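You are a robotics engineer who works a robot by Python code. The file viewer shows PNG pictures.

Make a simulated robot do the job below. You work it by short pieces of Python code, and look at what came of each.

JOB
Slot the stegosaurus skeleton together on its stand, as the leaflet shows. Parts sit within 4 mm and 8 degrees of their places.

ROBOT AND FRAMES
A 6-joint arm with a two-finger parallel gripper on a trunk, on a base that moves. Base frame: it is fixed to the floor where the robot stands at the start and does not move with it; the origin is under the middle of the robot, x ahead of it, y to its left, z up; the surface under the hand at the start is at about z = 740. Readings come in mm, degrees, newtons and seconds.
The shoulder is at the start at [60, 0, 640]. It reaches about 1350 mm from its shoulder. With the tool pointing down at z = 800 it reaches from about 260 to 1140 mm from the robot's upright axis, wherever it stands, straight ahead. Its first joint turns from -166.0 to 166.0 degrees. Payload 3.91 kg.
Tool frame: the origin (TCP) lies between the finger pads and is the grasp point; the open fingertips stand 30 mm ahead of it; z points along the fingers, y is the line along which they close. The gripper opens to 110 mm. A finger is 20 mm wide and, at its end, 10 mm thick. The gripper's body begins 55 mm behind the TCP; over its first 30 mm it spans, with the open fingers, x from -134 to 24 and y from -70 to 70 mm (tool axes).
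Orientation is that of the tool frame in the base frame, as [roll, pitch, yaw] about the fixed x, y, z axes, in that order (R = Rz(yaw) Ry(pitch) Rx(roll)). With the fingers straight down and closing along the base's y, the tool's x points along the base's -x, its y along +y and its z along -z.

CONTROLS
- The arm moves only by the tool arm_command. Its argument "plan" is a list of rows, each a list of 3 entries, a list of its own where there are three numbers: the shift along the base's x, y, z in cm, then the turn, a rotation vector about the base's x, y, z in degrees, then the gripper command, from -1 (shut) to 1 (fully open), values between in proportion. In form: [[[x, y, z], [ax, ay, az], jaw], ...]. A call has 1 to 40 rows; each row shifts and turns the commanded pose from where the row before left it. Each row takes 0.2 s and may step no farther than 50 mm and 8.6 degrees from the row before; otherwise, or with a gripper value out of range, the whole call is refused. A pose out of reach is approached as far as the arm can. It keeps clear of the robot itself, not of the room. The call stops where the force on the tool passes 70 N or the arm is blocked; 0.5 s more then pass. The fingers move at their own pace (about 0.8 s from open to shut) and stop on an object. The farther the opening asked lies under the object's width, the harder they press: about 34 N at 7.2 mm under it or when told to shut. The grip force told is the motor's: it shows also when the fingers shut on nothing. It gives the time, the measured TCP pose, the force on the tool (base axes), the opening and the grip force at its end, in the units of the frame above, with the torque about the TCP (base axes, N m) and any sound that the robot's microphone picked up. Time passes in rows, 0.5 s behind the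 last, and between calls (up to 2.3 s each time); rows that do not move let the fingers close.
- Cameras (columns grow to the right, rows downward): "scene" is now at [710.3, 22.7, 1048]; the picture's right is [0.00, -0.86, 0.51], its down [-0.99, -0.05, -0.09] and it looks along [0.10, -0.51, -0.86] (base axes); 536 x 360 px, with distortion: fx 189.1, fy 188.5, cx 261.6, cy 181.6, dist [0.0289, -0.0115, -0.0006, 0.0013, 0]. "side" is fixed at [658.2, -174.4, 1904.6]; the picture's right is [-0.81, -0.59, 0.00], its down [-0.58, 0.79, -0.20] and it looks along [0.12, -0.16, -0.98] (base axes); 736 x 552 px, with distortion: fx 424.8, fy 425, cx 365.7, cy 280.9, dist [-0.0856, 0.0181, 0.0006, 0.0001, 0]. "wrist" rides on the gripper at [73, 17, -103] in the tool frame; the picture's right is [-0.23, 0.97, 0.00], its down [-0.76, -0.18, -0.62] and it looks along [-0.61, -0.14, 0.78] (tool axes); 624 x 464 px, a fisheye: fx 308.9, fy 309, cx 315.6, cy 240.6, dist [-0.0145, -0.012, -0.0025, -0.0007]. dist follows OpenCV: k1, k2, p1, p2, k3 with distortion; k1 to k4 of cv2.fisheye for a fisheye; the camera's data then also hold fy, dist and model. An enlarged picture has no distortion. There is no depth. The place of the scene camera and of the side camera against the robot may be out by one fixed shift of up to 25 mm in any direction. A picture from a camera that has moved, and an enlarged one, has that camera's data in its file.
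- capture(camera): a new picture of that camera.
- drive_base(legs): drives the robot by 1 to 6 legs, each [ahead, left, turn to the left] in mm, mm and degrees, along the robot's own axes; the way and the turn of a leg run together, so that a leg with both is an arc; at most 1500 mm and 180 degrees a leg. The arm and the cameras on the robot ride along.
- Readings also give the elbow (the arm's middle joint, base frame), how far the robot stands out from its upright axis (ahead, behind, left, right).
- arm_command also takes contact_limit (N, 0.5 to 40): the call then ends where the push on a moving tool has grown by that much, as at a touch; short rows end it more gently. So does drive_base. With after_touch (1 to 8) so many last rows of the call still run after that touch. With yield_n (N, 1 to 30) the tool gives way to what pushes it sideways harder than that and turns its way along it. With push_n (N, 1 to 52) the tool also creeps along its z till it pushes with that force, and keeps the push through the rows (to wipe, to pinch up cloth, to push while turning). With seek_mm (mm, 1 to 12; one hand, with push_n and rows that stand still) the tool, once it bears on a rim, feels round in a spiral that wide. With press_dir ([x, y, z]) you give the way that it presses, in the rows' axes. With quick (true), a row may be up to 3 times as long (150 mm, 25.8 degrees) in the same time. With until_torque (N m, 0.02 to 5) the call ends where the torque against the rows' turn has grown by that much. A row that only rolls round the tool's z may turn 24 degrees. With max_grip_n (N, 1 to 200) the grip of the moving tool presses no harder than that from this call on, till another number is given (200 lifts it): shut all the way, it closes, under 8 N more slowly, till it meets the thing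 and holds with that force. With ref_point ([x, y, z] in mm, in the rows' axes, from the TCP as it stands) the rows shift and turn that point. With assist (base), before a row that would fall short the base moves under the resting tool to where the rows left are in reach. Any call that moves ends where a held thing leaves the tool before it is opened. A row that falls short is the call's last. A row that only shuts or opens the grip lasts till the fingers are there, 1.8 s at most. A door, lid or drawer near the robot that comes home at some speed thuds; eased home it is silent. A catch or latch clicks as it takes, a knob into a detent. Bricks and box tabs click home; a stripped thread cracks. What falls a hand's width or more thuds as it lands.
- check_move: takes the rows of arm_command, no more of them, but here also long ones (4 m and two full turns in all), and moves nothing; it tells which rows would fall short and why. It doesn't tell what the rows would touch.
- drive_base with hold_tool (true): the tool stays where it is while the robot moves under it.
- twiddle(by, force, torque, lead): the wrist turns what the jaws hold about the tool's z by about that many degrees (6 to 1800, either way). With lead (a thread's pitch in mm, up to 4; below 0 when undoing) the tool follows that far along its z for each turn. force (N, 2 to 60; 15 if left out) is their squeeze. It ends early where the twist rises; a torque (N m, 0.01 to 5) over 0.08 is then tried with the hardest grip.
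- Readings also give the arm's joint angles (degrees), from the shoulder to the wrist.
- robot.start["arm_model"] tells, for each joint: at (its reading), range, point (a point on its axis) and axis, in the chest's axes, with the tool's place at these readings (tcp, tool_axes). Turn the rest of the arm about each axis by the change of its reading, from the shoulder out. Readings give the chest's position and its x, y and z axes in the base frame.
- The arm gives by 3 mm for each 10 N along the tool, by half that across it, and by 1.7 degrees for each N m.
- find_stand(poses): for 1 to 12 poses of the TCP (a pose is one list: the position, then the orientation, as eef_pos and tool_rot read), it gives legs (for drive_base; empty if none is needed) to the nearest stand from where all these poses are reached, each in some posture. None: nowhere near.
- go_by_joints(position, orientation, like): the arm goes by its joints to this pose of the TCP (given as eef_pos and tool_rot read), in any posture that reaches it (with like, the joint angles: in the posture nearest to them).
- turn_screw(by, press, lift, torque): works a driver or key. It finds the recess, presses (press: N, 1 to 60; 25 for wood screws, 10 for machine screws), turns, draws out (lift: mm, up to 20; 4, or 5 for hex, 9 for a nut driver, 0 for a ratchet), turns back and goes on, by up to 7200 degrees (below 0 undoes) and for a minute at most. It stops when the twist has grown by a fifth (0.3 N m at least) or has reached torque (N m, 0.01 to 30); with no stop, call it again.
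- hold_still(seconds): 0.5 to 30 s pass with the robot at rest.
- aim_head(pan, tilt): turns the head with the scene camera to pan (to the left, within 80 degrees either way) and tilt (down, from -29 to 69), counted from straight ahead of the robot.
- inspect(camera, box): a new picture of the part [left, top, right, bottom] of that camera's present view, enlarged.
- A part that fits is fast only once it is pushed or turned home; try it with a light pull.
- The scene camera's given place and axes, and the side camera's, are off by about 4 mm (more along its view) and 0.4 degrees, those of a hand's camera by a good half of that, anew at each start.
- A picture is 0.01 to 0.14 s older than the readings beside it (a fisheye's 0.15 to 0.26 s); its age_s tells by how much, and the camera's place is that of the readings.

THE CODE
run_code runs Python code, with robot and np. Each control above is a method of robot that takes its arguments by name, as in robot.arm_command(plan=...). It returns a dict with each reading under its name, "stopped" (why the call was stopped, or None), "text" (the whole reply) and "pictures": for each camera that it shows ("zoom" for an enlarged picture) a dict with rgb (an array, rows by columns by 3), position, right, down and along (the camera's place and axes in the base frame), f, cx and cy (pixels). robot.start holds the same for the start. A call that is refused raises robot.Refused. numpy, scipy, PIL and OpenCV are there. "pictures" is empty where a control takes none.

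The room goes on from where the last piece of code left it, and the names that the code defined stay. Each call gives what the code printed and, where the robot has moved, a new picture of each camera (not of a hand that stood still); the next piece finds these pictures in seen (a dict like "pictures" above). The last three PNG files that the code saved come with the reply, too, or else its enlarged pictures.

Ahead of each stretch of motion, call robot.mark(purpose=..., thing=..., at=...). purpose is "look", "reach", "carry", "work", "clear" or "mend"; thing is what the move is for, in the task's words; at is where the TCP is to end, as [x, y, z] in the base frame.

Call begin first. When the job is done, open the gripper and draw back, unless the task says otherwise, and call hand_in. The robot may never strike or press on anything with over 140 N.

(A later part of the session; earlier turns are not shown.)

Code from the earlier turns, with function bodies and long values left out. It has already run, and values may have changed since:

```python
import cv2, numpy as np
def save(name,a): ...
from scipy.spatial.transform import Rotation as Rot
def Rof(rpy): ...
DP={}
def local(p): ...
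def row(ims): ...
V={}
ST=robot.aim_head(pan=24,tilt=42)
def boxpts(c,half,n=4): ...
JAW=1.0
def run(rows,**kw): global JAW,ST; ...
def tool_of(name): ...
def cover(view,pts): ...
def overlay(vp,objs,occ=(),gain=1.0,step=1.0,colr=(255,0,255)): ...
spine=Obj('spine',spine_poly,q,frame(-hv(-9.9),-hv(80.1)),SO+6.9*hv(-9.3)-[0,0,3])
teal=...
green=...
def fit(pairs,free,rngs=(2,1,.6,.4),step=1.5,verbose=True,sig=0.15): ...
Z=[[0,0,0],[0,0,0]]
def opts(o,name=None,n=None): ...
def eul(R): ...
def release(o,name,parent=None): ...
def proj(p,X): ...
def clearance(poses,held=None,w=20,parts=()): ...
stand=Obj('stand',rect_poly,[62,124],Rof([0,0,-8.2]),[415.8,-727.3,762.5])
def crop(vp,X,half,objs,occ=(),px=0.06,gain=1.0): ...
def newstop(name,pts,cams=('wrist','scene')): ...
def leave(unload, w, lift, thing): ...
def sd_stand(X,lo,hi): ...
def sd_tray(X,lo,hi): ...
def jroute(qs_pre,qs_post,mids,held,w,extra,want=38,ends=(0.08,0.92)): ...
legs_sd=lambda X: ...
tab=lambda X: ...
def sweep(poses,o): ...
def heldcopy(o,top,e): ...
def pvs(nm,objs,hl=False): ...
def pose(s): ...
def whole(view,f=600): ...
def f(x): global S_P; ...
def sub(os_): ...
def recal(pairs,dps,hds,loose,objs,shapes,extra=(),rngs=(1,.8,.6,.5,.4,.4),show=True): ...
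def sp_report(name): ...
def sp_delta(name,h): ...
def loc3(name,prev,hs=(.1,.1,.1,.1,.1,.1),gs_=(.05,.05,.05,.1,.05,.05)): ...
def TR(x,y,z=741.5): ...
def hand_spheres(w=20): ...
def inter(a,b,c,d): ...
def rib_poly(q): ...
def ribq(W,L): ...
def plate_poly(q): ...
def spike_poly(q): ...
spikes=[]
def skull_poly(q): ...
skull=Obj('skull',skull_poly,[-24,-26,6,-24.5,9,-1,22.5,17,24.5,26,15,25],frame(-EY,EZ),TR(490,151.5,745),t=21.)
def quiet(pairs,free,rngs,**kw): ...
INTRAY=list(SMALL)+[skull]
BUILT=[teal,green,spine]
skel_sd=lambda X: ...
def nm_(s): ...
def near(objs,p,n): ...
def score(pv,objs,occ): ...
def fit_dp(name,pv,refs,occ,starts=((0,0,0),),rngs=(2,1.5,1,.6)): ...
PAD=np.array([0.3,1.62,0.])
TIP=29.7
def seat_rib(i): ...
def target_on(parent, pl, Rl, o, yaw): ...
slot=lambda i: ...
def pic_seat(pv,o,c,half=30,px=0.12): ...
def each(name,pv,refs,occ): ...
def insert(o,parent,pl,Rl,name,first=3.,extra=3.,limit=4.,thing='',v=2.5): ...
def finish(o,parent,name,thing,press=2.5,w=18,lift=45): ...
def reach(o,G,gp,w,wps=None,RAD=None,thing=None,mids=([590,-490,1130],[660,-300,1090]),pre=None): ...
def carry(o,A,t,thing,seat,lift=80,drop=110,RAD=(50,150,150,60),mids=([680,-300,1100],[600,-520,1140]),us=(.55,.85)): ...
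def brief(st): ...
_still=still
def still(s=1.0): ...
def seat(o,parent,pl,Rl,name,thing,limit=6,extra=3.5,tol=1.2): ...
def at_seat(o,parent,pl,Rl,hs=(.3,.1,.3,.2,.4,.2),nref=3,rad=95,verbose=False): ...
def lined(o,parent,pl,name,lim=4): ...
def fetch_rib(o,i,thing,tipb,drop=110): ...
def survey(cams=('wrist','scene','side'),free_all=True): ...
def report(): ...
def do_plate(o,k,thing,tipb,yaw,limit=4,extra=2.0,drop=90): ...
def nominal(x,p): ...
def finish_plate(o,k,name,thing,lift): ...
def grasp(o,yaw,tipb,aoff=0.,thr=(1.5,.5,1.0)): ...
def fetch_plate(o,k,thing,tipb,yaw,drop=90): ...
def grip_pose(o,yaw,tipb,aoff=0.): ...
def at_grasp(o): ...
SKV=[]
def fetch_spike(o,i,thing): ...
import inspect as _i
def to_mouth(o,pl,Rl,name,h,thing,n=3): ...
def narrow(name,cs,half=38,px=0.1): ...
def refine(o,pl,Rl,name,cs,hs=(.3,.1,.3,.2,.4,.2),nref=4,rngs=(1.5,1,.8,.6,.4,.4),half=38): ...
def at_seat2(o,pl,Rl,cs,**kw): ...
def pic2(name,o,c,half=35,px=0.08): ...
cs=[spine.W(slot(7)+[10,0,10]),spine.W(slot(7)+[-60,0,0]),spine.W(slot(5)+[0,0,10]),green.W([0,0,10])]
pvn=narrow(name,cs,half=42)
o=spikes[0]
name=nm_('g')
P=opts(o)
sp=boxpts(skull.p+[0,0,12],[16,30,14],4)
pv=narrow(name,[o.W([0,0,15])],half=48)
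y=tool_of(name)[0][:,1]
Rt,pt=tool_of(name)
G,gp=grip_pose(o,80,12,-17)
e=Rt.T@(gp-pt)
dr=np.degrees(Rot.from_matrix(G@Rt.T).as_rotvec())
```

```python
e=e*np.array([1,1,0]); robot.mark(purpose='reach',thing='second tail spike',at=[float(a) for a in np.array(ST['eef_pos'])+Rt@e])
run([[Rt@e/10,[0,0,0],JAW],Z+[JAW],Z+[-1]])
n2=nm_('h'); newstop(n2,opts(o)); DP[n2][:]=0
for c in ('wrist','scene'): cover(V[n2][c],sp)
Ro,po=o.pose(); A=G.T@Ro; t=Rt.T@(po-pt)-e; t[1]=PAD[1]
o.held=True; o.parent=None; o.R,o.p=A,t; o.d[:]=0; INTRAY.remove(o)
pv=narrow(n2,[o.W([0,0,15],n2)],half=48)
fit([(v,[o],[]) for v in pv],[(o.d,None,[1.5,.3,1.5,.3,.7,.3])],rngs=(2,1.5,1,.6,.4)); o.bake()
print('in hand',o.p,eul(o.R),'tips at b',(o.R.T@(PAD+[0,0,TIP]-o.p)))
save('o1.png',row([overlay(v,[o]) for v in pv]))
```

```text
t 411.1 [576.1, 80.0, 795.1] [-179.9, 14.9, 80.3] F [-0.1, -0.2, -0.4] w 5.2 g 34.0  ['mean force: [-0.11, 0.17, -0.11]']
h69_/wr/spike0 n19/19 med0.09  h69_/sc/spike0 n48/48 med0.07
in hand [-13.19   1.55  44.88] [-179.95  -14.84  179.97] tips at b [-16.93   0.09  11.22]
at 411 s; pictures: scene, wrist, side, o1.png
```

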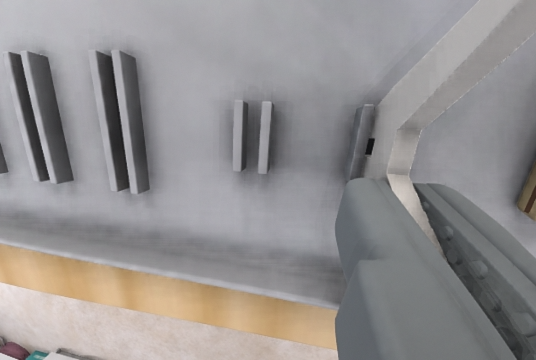

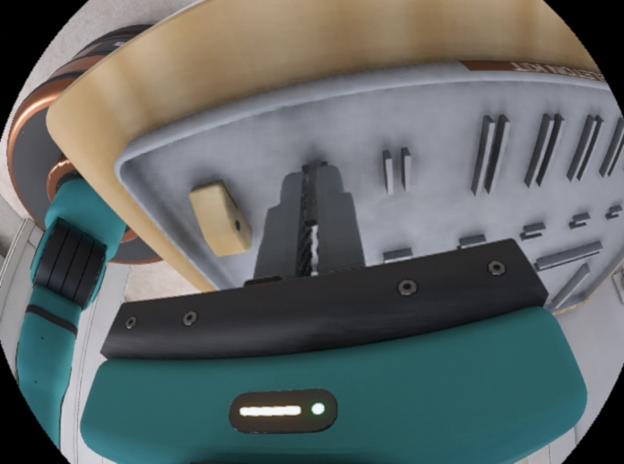

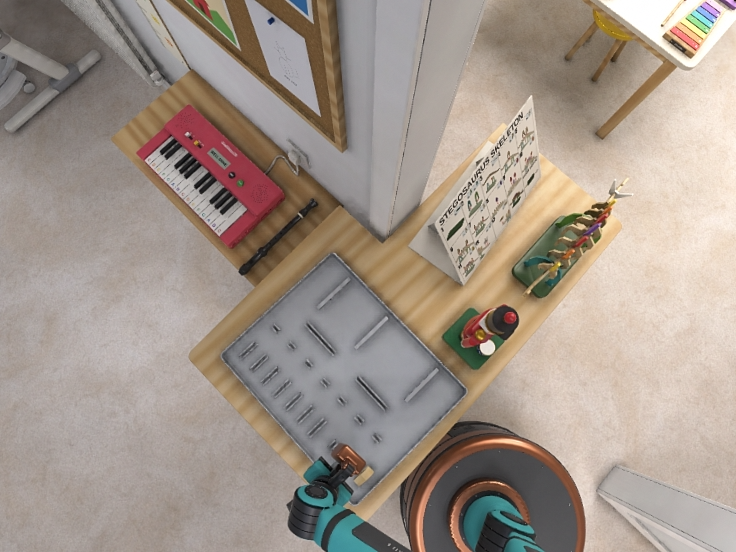

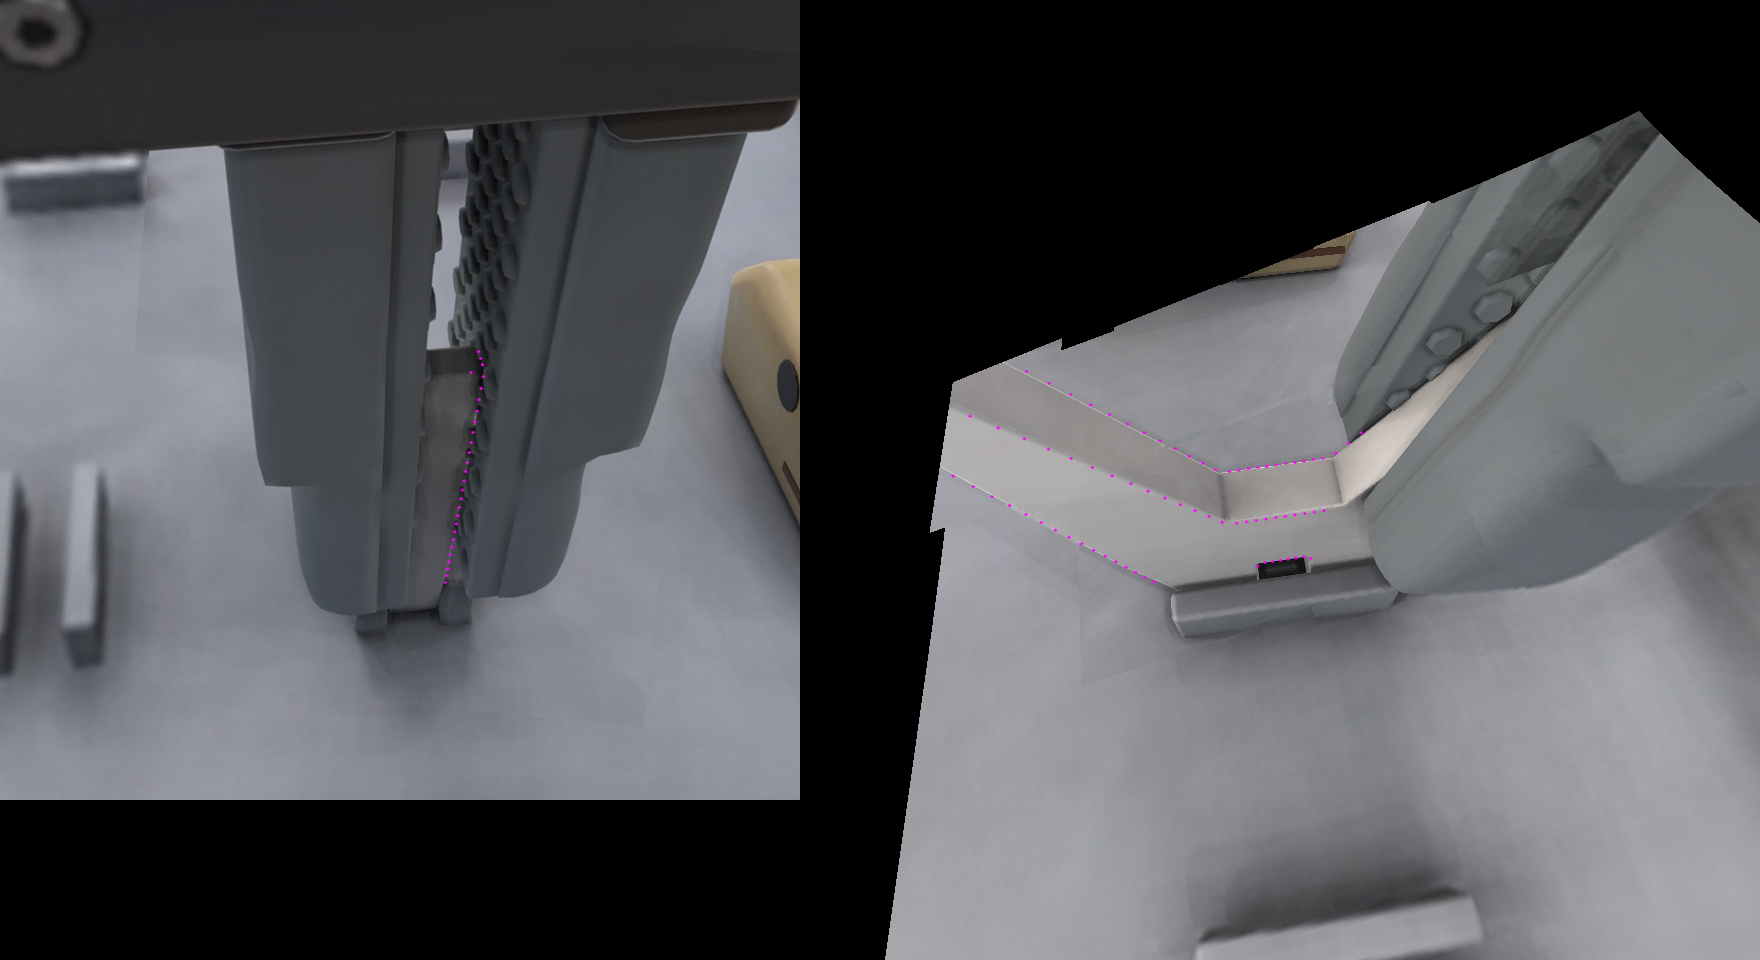

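```python
Pp=np.array(spine.poly() if callable(spine.poly) else spine.poly); print((Pp[(Pp[:,0]>180)]-slot(8)[[0,2]]).round(1).tolist())
i=8
Rl,A,t=target_on(spine,slot(i)+[0,0,30],Rof([0,0,90]),o,172); print(t,eul(A),clearance([(A,t-[0,0,30])],None,18,parts=[x for x in BUILT if x is not spine])[0])
carry(o,A,t,'second tail spike',30,lift=70,drop=85,RAD=(45,150,150,45),mids=([640,-330,1100],[560,-600,1120]),us=(.5,.9)); o.zmin=None
cs8=[spine.W(slot(8)+[0,0,12]),spine.W(slot(7)+[-30,0,10]),spine.W(slot(6)+[10,0,10])]
at_seat2.last=None
name,pv=at_seat2(o,slot(8),Rl,cs8)
pic2(name,o,spine.W(slot(8)+[-8,0,15],name),half=42,px=0.09)
```

```text
[[-39.0, 12.1], [-37.4, 10.5], [-37.4, 4.1], [-30.9, 4.1], [-30.9, 10.5], [-29.3, 12.1], [-4.8, 8.0], [-3.2, 6.4], [-3.2, 0.0], [3.2, 0.0], [3.2, 6.4], [4.8, 8.0], [31.0, 6.9], [31.0, 1.1], [1.0, -10.8]]
[ 357.78 -964.07  920.37] [-179.71   14.93  171.71] {'nut': (198, 0, 39), 'leaf': (205, 0, 17), 'door': (443, 0, 18), 'teal': (196, 0, 28), 'green': (102, 0, 14), 'rib4': (137, 0, 30), 'rib1': (150, 0, 29), 'rib6': (104, 0, 14), 'rib0': (166, 0, 29), 'rib3': (73, 0, 14), 'rib2': (185, 0, 28), 'rib5': (50, 0, 14), 'purple5': (115, 0, 30), 'red1': (133, 0, 29), 'red3': (93, 0, 14), 'orange0': (153, 0, 29), 'orange6': (63, 0, 14), 'yellow2': (177, 0, 28), 'yellow4': (40, 0, 14), 'spike1': (2, 0, 3)}
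via [[653.0, -364.0, 1097.0], [569.0, -496.0, 1115.0]]
({'nut': (38, 15, 21), 'leaf': (104, 14, 48), 'door': (94, 14, 18)}, 1125, 33) tray (39, 'skull') built (35, 'spike1')
t 419.0 [358.2, -964.4, 919.7] [-179.4, 15.1, 171.4] F [0.1, 0.0, -0.3] w 5.2 g 34.2  []
t 419.9 [358.2, -964.2, 919.8] [-179.4, 15.1, 171.4] F [0.2, -0.4, -0.4] w 5.2 g 33.7  ['mean force: [0.15, 0.23, -0.15]']
['wrist 147/149 0.07', 'wrist 162/167 0.06', 'wrist 229/253 0.09', 'scene 184/190 0.06', 'scene 168/183 0.06', 'scene 233/253 0.06']
off seat [ 0.97 -2.48 31.  ] turn [-0.52 -0.11 -0.55] DP [-0.42 -1.31  0.65  0.02 -0.   -0.02] in hand [-13.58   1.63  44.73] [ 179.83  -14.98 -179.84]
at 420 s; pictures: scene, wrist, side, o1.png
```

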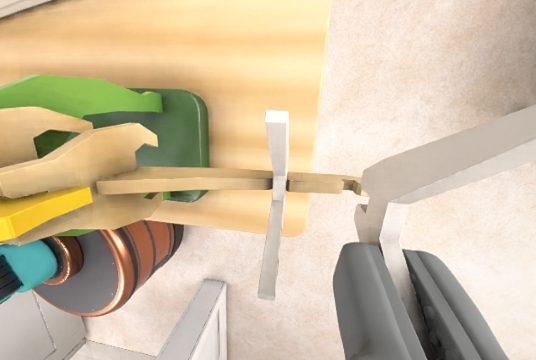

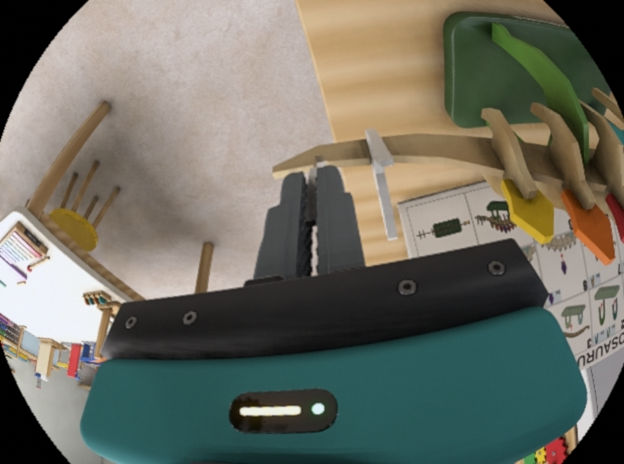

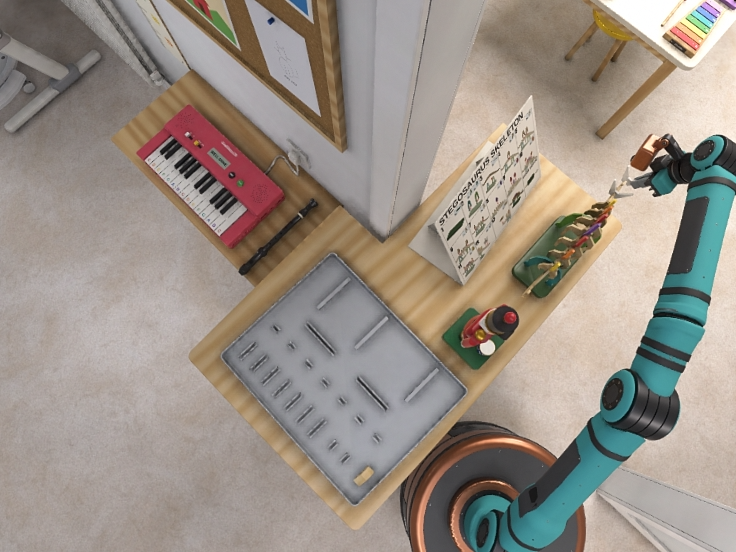

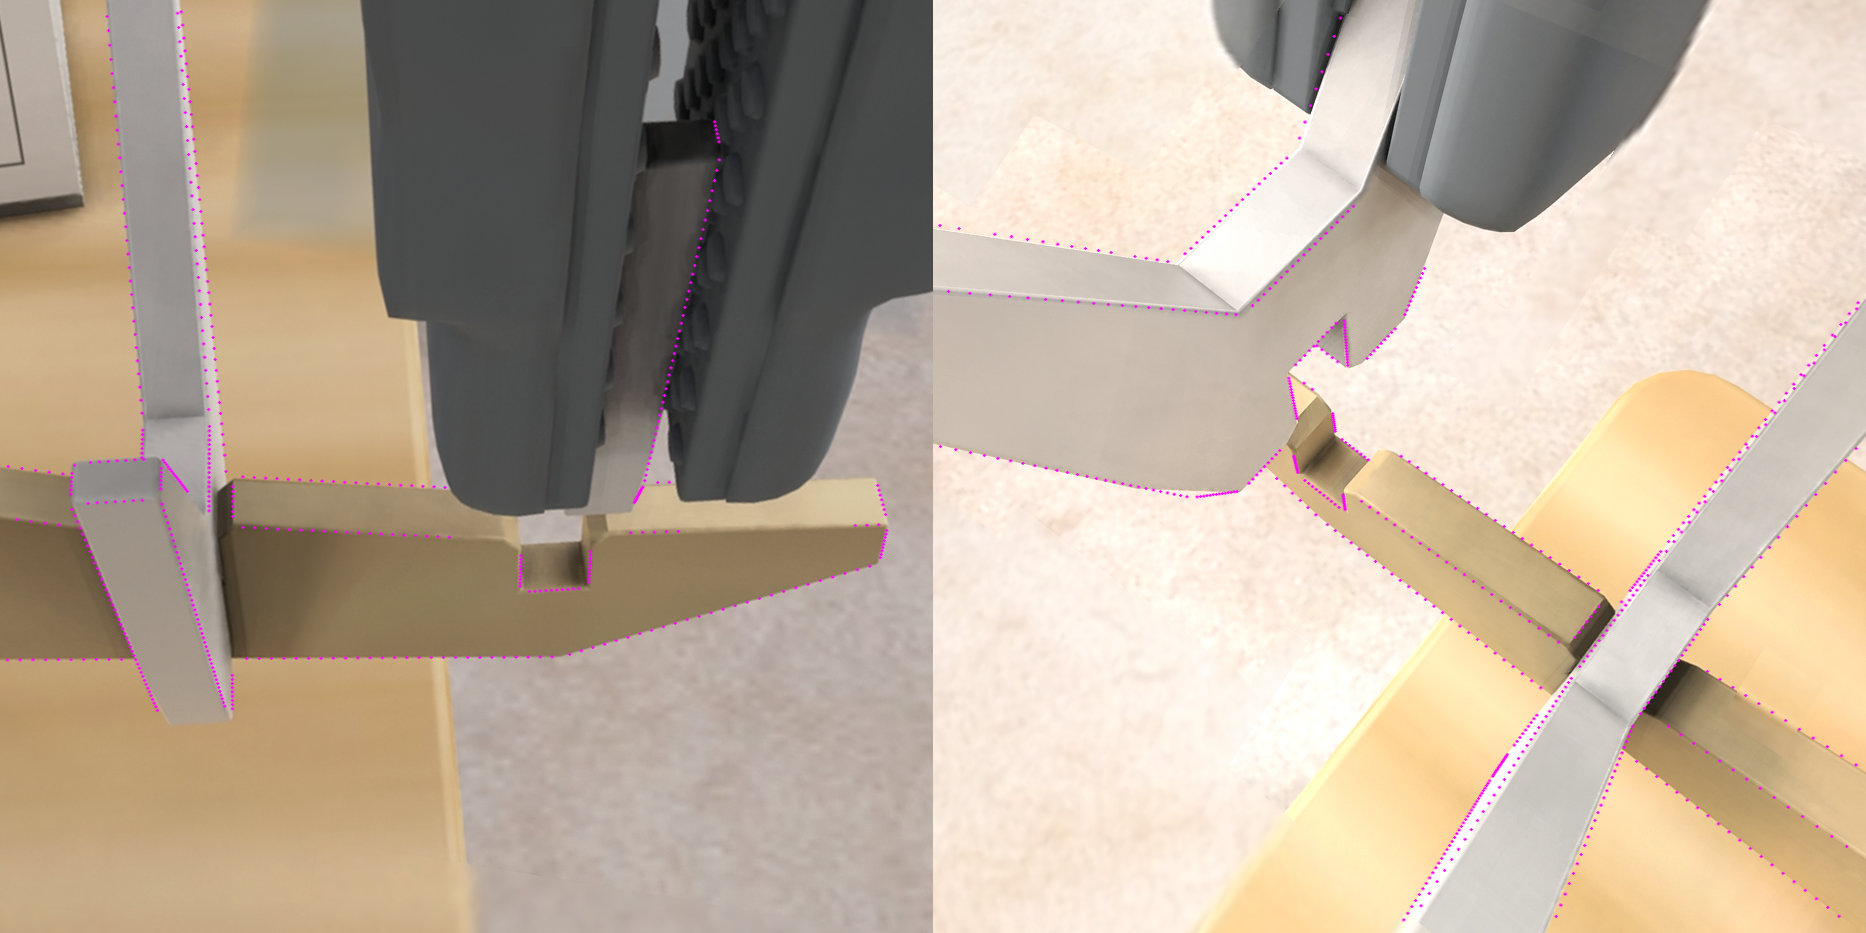

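```python
to_mouth(o,slot(8),Rl,name,21.3,'second tail spike')
name,pv=at_seat2(o,slot(8),Rl,cs8)
pic2(name,o,spine.W(slot(8)+[-8,0,15],name),half=35,px=0.09)
```

```text
[-0.6   2.66 -9.71] [0. 0. 0.]
t 420.9 [356.3, -962.8, 911.7] [-179.4, 15.1, 171.4] F [-0.1, 0.2, -0.1] w 5.2 g 34.3  []
t 421.9 [356.3, -962.9, 911.7] [-179.4, 15.1, 171.4] F [-0.6, -0.4, -0.7] w 5.2 g 34.6  ['mean force: [0.0, 0.0, 0.22]']
['wrist 133/133 0.07', 'wrist 175/177 0.07', 'wrist 208/223 0.08', 'scene 182/185 0.04', 'scene 163/179 0.05', 'scene 190/207 0.08']
off seat [-0.17 -0.43 22.34] turn [-0.6  -0.11 -0.56] DP [ 0.05 -1.08  1.73  0.01 -0.01  0.03] in hand [-13.5    1.62  44.74] [ 179.73  -14.98 -179.83]
at 422 s; pictures: scene, wrist, side, o1.png
```

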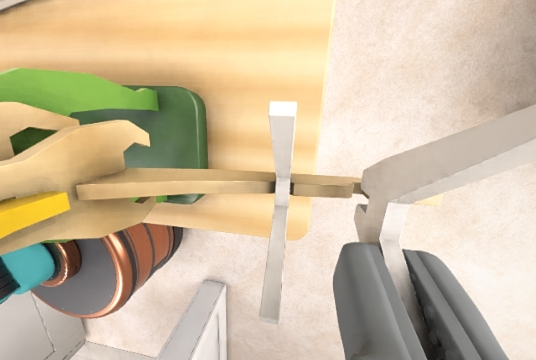

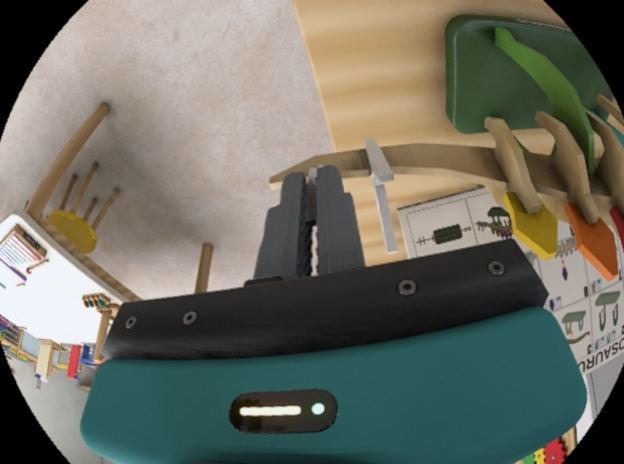

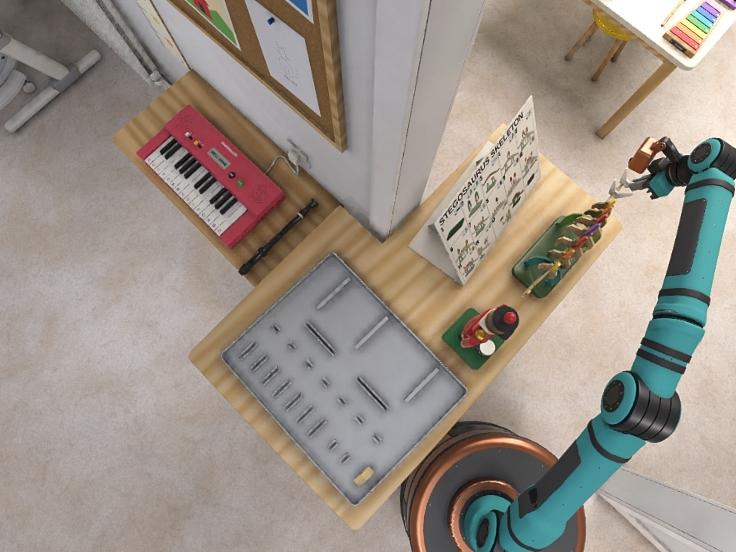

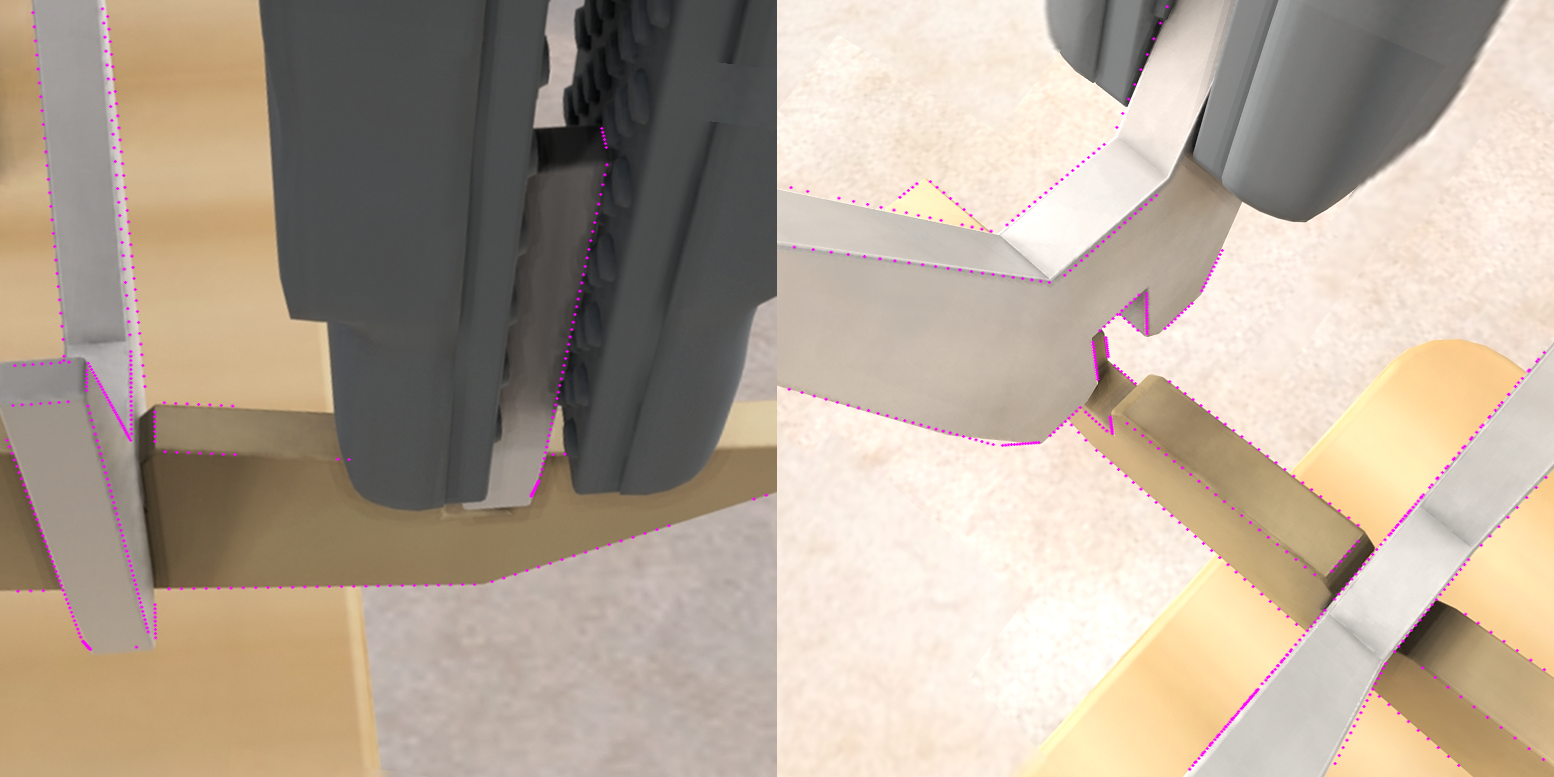

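```python
insert(o,spine,slot(8),Rl,name,first=2.5,extra=-1.6,limit=2,thing='second tail spike'); _still(0.9)
name,pv=at_seat2(o,slot(8),Rl,cs8)
pic2(name,o,spine.W(slot(8)+[-8,0,10],name),half=35,px=0.09)
```

```text
t 424.3 [356.1, -961.5, 891.4] [-179.9, 14.9, 172.0] F [0.2, -0.2, 0.4] w 5.2 g 34.3  []
needed 22.3 sank 20.3
t 425.2 [356.1, -961.5, 891.5] [-179.8, 14.9, 172.0] F [-0.1, 0.4, 0.0] w 5.2 g 34.6  ['mean force: [-0.12, 0.09, 0.04]']
['wrist 93/99 0.07', 'wrist 159/163 0.08', 'wrist 117/127 0.06', 'scene 159/162 0.07', 'scene 151/165 0.05', 'scene 90/105 0.05']
off seat [0.01 0.27 2.37] turn [-0.09 -0.18  0.08] DP [-1.51 -2.27  0.69 -0.04 -0.05  0.04] in hand [-13.63   1.65  44.65] [ 179.72  -14.95 -179.8 ]
at 425 s; pictures: scene, wrist, side, o1.png
```

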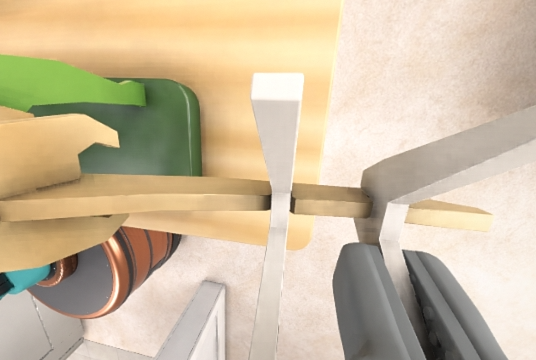

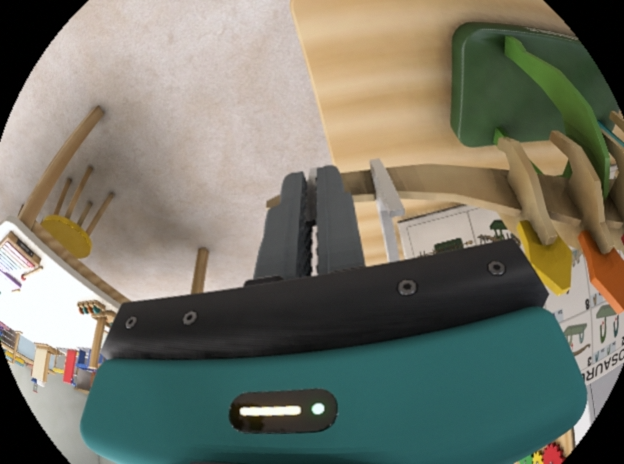

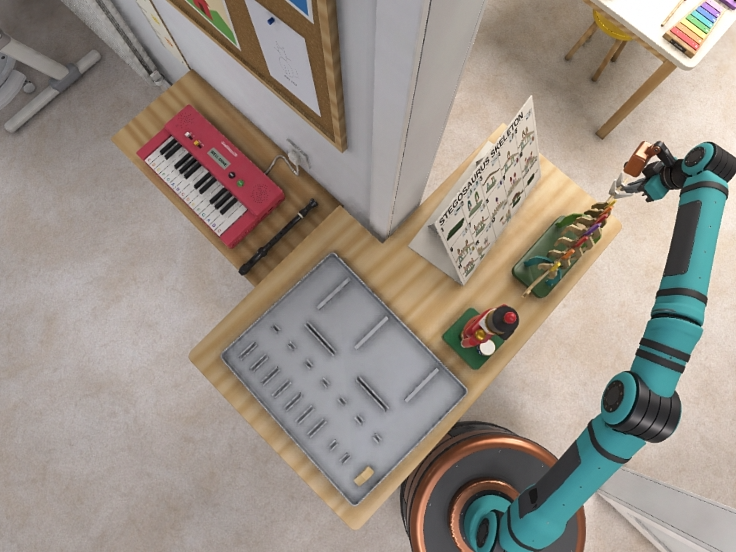

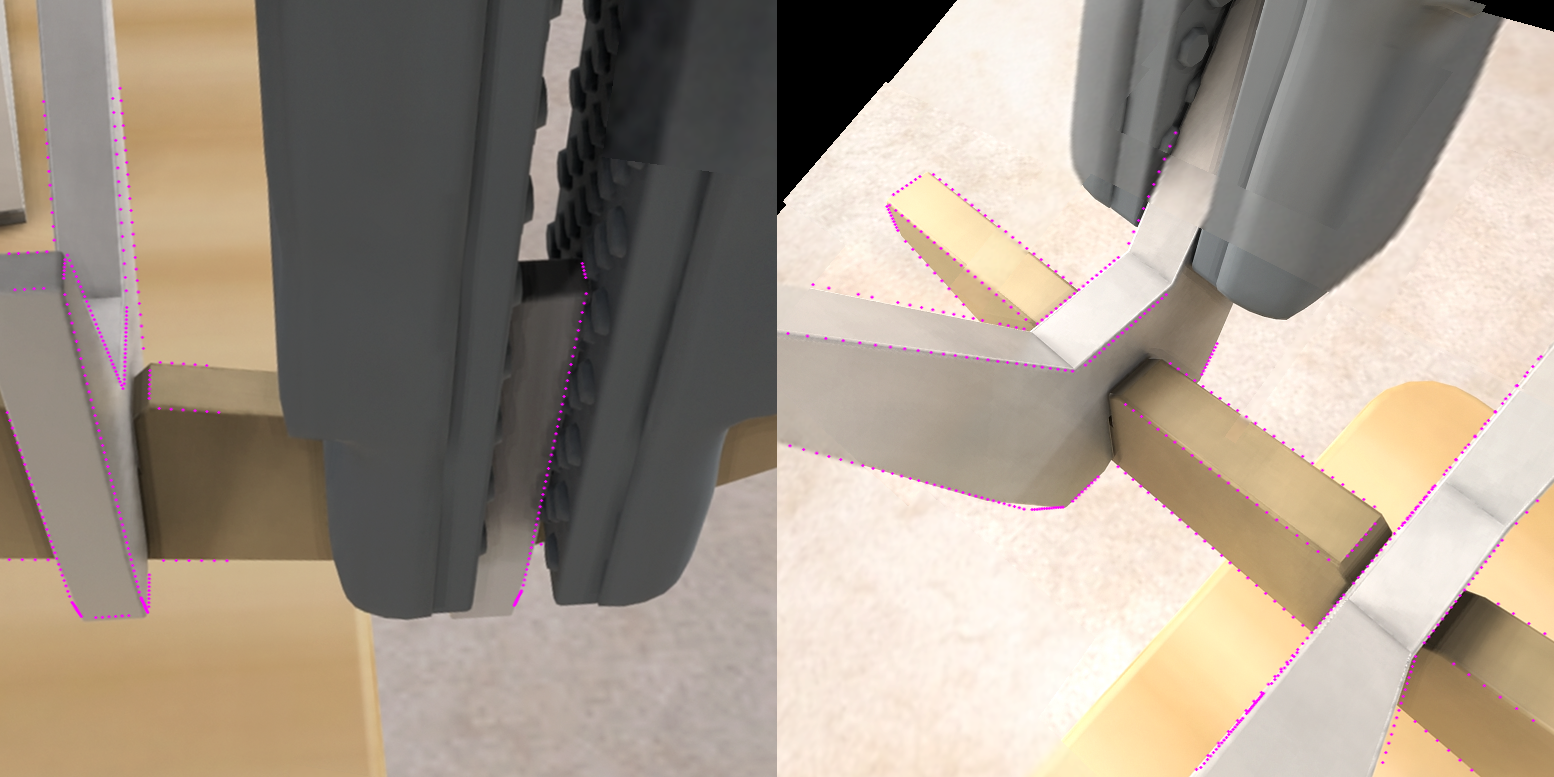

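```python
o.slot=8; release(o,name,spine); BUILT.append(o); o.p[2]-=2.0
leave([0,0,-1.6],16,np.array([0,0,85.]),'second tail spike'); still()
name,pv=survey()
cs=[spine.W(slot(8)+[-10,0,15]),spine.W(slot(7)+[-60,0,0]),spine.W(slot(5)+[0,0,10]),green.W([0,0,10])]
pvn=narrow(name,cs,half=42)
fit_dp(name,pvn,[green,teal],[b for b in BUILT if b not in (green,teal)])
fit([(v,BUILT,[]) for v in pvn],[(DP[name],None,[2,2,2,.12,.12,.12],np.r_[DP[name][:3],0,0,0]),(spine.d,None,[.1,.1,.5,.3,.5,.2])]+[(x.d,None,[.3,.3,1,1,1,1]) for x in spikes],rngs=(1.5,1,.6,.4),verbose=False)
print(DP[name],spine.d,o.d); report()
save('o1.png',row([crop(V[name][cam],spine.W(slot(7)+[-10,0,0],name),(80,70),BUILT,px=0.17) for cam in ('wrist','scene')]))
```

```text
t 427.1 [358.8, -963.6, 975.6] [-179.8, 14.8, 172.0] F [0.5, 1.3, -0.6] w 16.2 g 0.2  []
t 428.1 [358.8, -963.6, 975.4] [-179.9, 14.8, 172.0] F [-0.5, -0.3, 0.7] w 16.2 g 0.0  ['mean force: [0.19, 0.0, -0.11]']
[-0.5  -0.98  1.18  0.04  0.05  0.12] [-0.07  0.01 -0.19  0.01  0.01  0.05] [-0.02 -0.16  0.4   0.35  0.08  0.1 ]
spine [  0.01 -19.45 106.18] [-0.2   0.05 -0.14] [[0.16, 0.32, -0.3], [-0.1, 0.15, -0.04]] legs [ 0.07  0.07 -0.04] [ 0.01  0.05 -0.03]
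rib4 3 [-0.03  0.3  -0.13] [-0.    0.18 90.02] | rib1 2 [ 0.1  -0.19 -0.03] [ -0.37   0.05 -89.96] | rib6 4 [ 0.08 -0.19 -0.08] [ -0.2    0.14 -89.95] | rib0 1 [ 0.04 -0.17  0.01] [ -0.21   0.02 -90.07] | rib3 5 [-0.09  0.29 -0.01] [ -0.39  -0.22 -90.45] | rib2 0 [ 0.02 -0.02  0.02] [  0.23  -0.18 -90.03] | rib5 6 [ 0.07 -0.02  0.46] [ -0.73   0.14 -90.05] | spike1 7 [ 0.17 -0.24  0.44] [ 0.31  0.02 90.34] | spike0 8 [-0.1  -0.01  0.76] [ 0.27 -0.1  90.17] |
at 428 s; pictures: scene, wrist, side, o1.png
```

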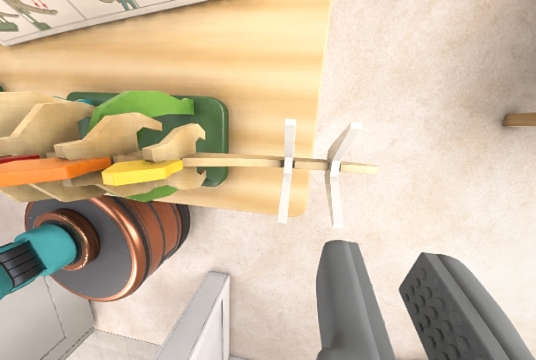

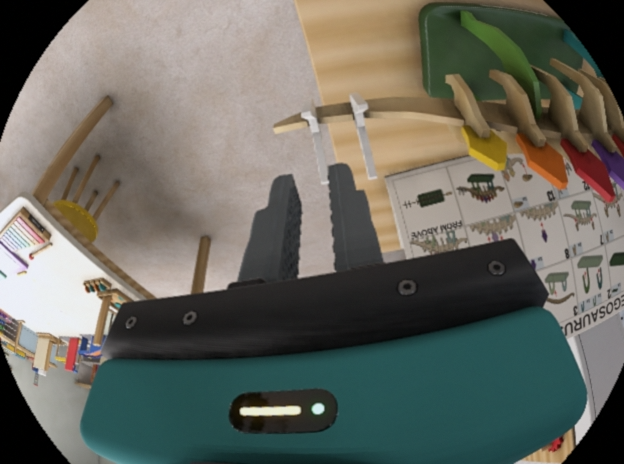

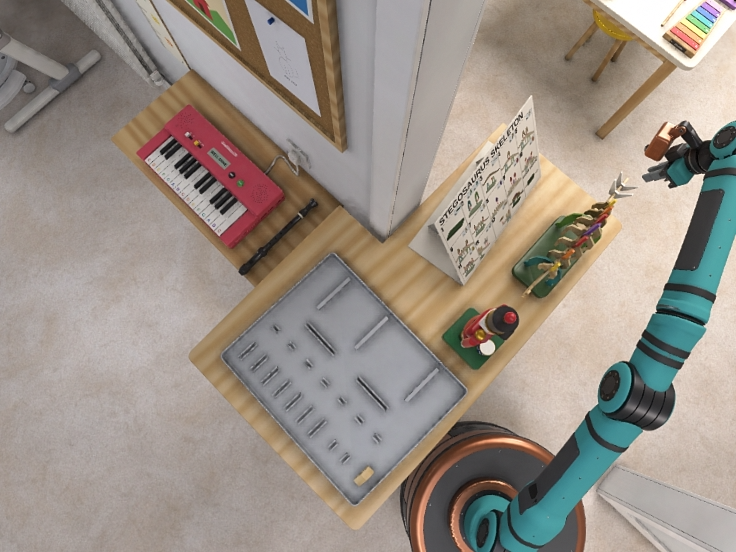

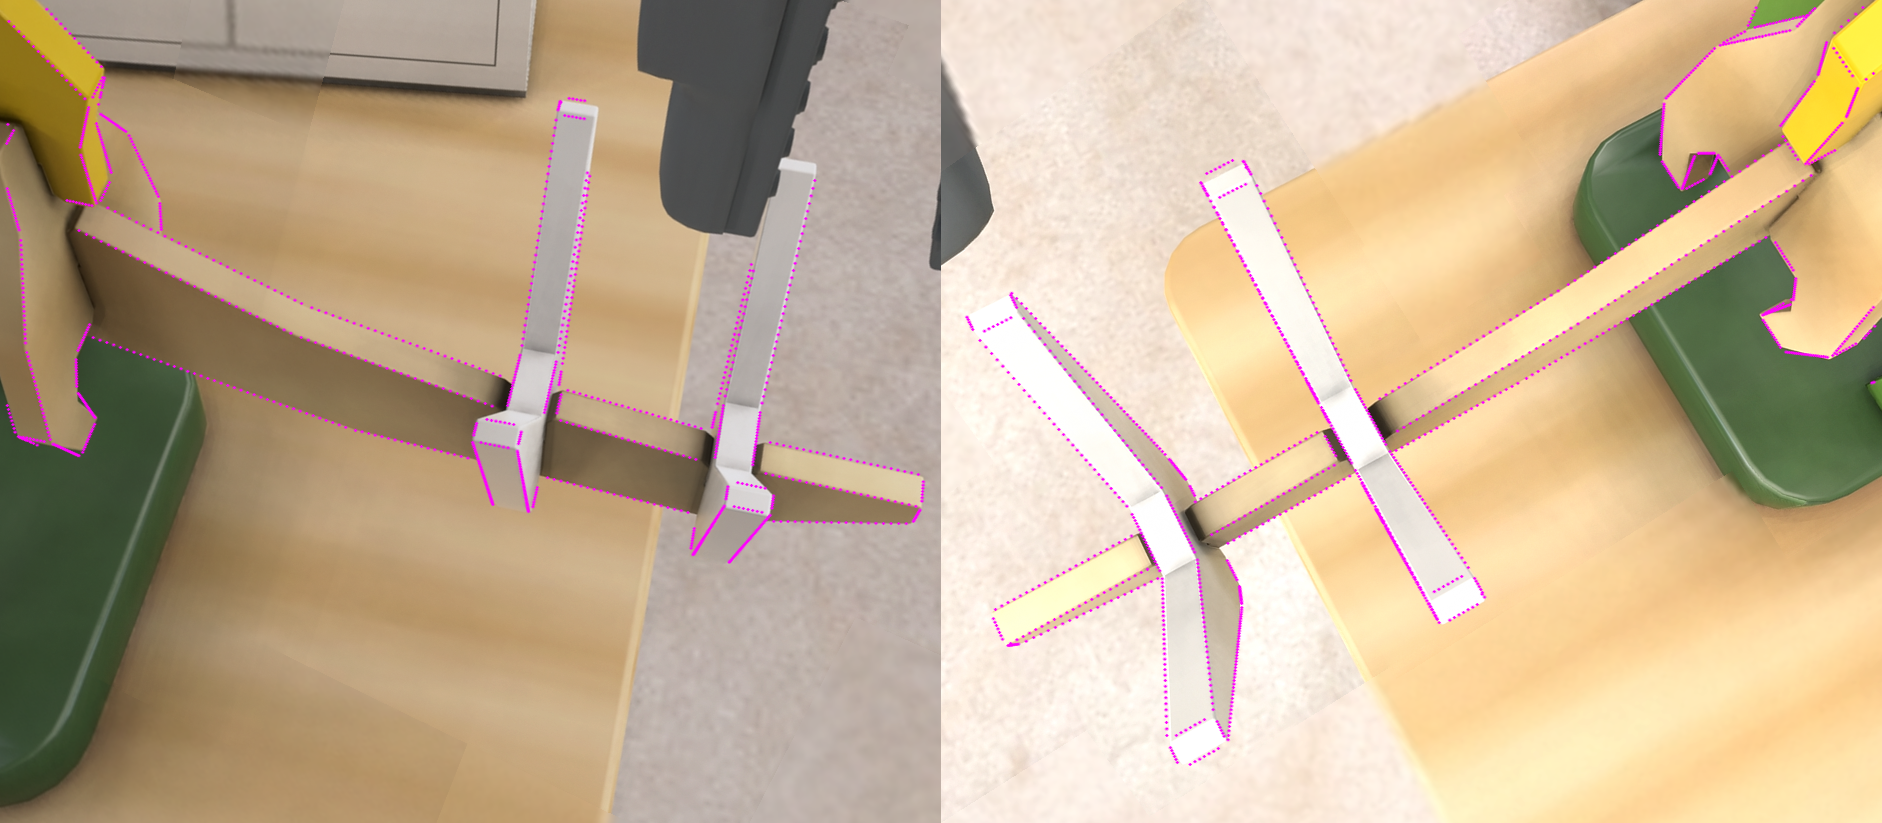

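```python
print(SKV,skull.q,skull.p,eul(skull.R),skull.t,skull.zmin)
c=skull.p+[0,0,10]
cand=[]
for n in V:
    for cam in V[n]:
        v=V[n][cam]
        try: R,P=v.pose()
        except Exception as e: continue
        loc=(np.array([c])-P)@R
        if loc[0,2]<=0: continue
        best=0
        for t in [v.base]+v.tiles:
            uv=proj(local(t),loc)[0]; H,W=t['rgb'].shape[:2]
            if 0<uv[0]<W and 0<uv[1]<H: best=max(best,t['f'])
        if best: cand.append((round(best/np.linalg.norm(loc),2),n,cam,(P-c).round().tolist()))
cand.sort(reverse=True)
for x in cand[:25]: print(x)
```

```text
['g61_', 'g68_'] [-24.  -26.    6.  -24.5   9.   -1.   22.5  17.   24.5  26.   15.   25. ] [508.73  64.04 746.22] [   0.      0.   -100.05] 21.0 None
(np.float64(8.84), 'g68_', 'wrist', [98.0, 116.0, 122.0])
(np.float64(8.82), 'h69_', 'wrist', [102.0, 111.0, 122.0])
(np.float64(7.17), 'g61_', 'wrist', [143.0, 108.0, 121.0])
(np.float64(4.13), 'g2', 'scene', [163.0, -159.0, 152.0])
(np.float64(3.65), 'g1', 'scene', [166.0, -161.0, 203.0])
(np.float64(3.05), 's0', 'wrist', [7.0, 36.0, 365.0])
(np.float64(2.65), 't2', 'scene', [363.0, -195.0, 136.0])
(np.float64(2.55), 't1', 'scene', [360.0, -192.0, 189.0])
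(np.float64(2.02), 's0', 'side', [160.0, -228.0, 1149.0])
(np.float64(1.8), 'h45_', 'wrist', [-42.0, -67.0, 152.0])
(np.float64(1.8), 'g44_', 'wrist', [-40.0, -65.0, 153.0])
(np.float64(1.43), 'h62_', 'wrist', [147.0, 102.0, 121.0])
(np.float64(1.42), 'h45_', 'scene', [88.0, -76.0, 66.0])
(np.float64(1.42), 'g44_', 'scene', [89.0, -74.0, 66.0])
(np.float64(1.36), 'g2', 'wrist', [34.0, -150.0, 239.0])
(np.float64(1.26), 'g15_', 'wrist', [139.0, -89.0, 182.0])
(np.float64(1.25), 'h16_', 'wrist', [137.0, -93.0, 184.0])
(np.float64(1.1), 'g7_', 'wrist', [182.0, -95.0, 190.0])
(np.float64(1.09), 'h8_', 'wrist', [183.0, -101.0, 192.0])
(np.float64(1.01), 'h24_', 'wrist', [228.0, -109.0, 173.0])
(np.float64(1.01), 'g36_', 'scene', [150.0, -86.0, 71.0])
(np.float64(1.01), 'g23_', 'wrist', [229.0, -108.0, 171.0])
(np.float64(1.0), 'h37_', 'scene', [153.0, -86.0, 70.0])
(np.float64(0.97), 'h16_', 'scene', [166.0, 35.0, 97.0])
(np.float64(0.96), 'g15_', 'scene', [169.0, 38.0, 95.0])
at 428 s; pictures: none, as the robot has not moved
```

```python
SV=[('g68_','wrist'),('h69_','wrist'),('g61_','wrist'),('g2','scene'),('g1','scene'),('s0','wrist'),('t2','scene'),('h45_','wrist'),('h45_','scene')]
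ims=[crop(V[n][cam],c,(36,36),[skull],px=0.12,gain=1.3) for n,cam in SV]
save('o1.png',np.vstack([np.hstack(ims[i:i+3]) for i in (0,3,6)]))
```

```text
at 428 s; pictures: o1.png
```

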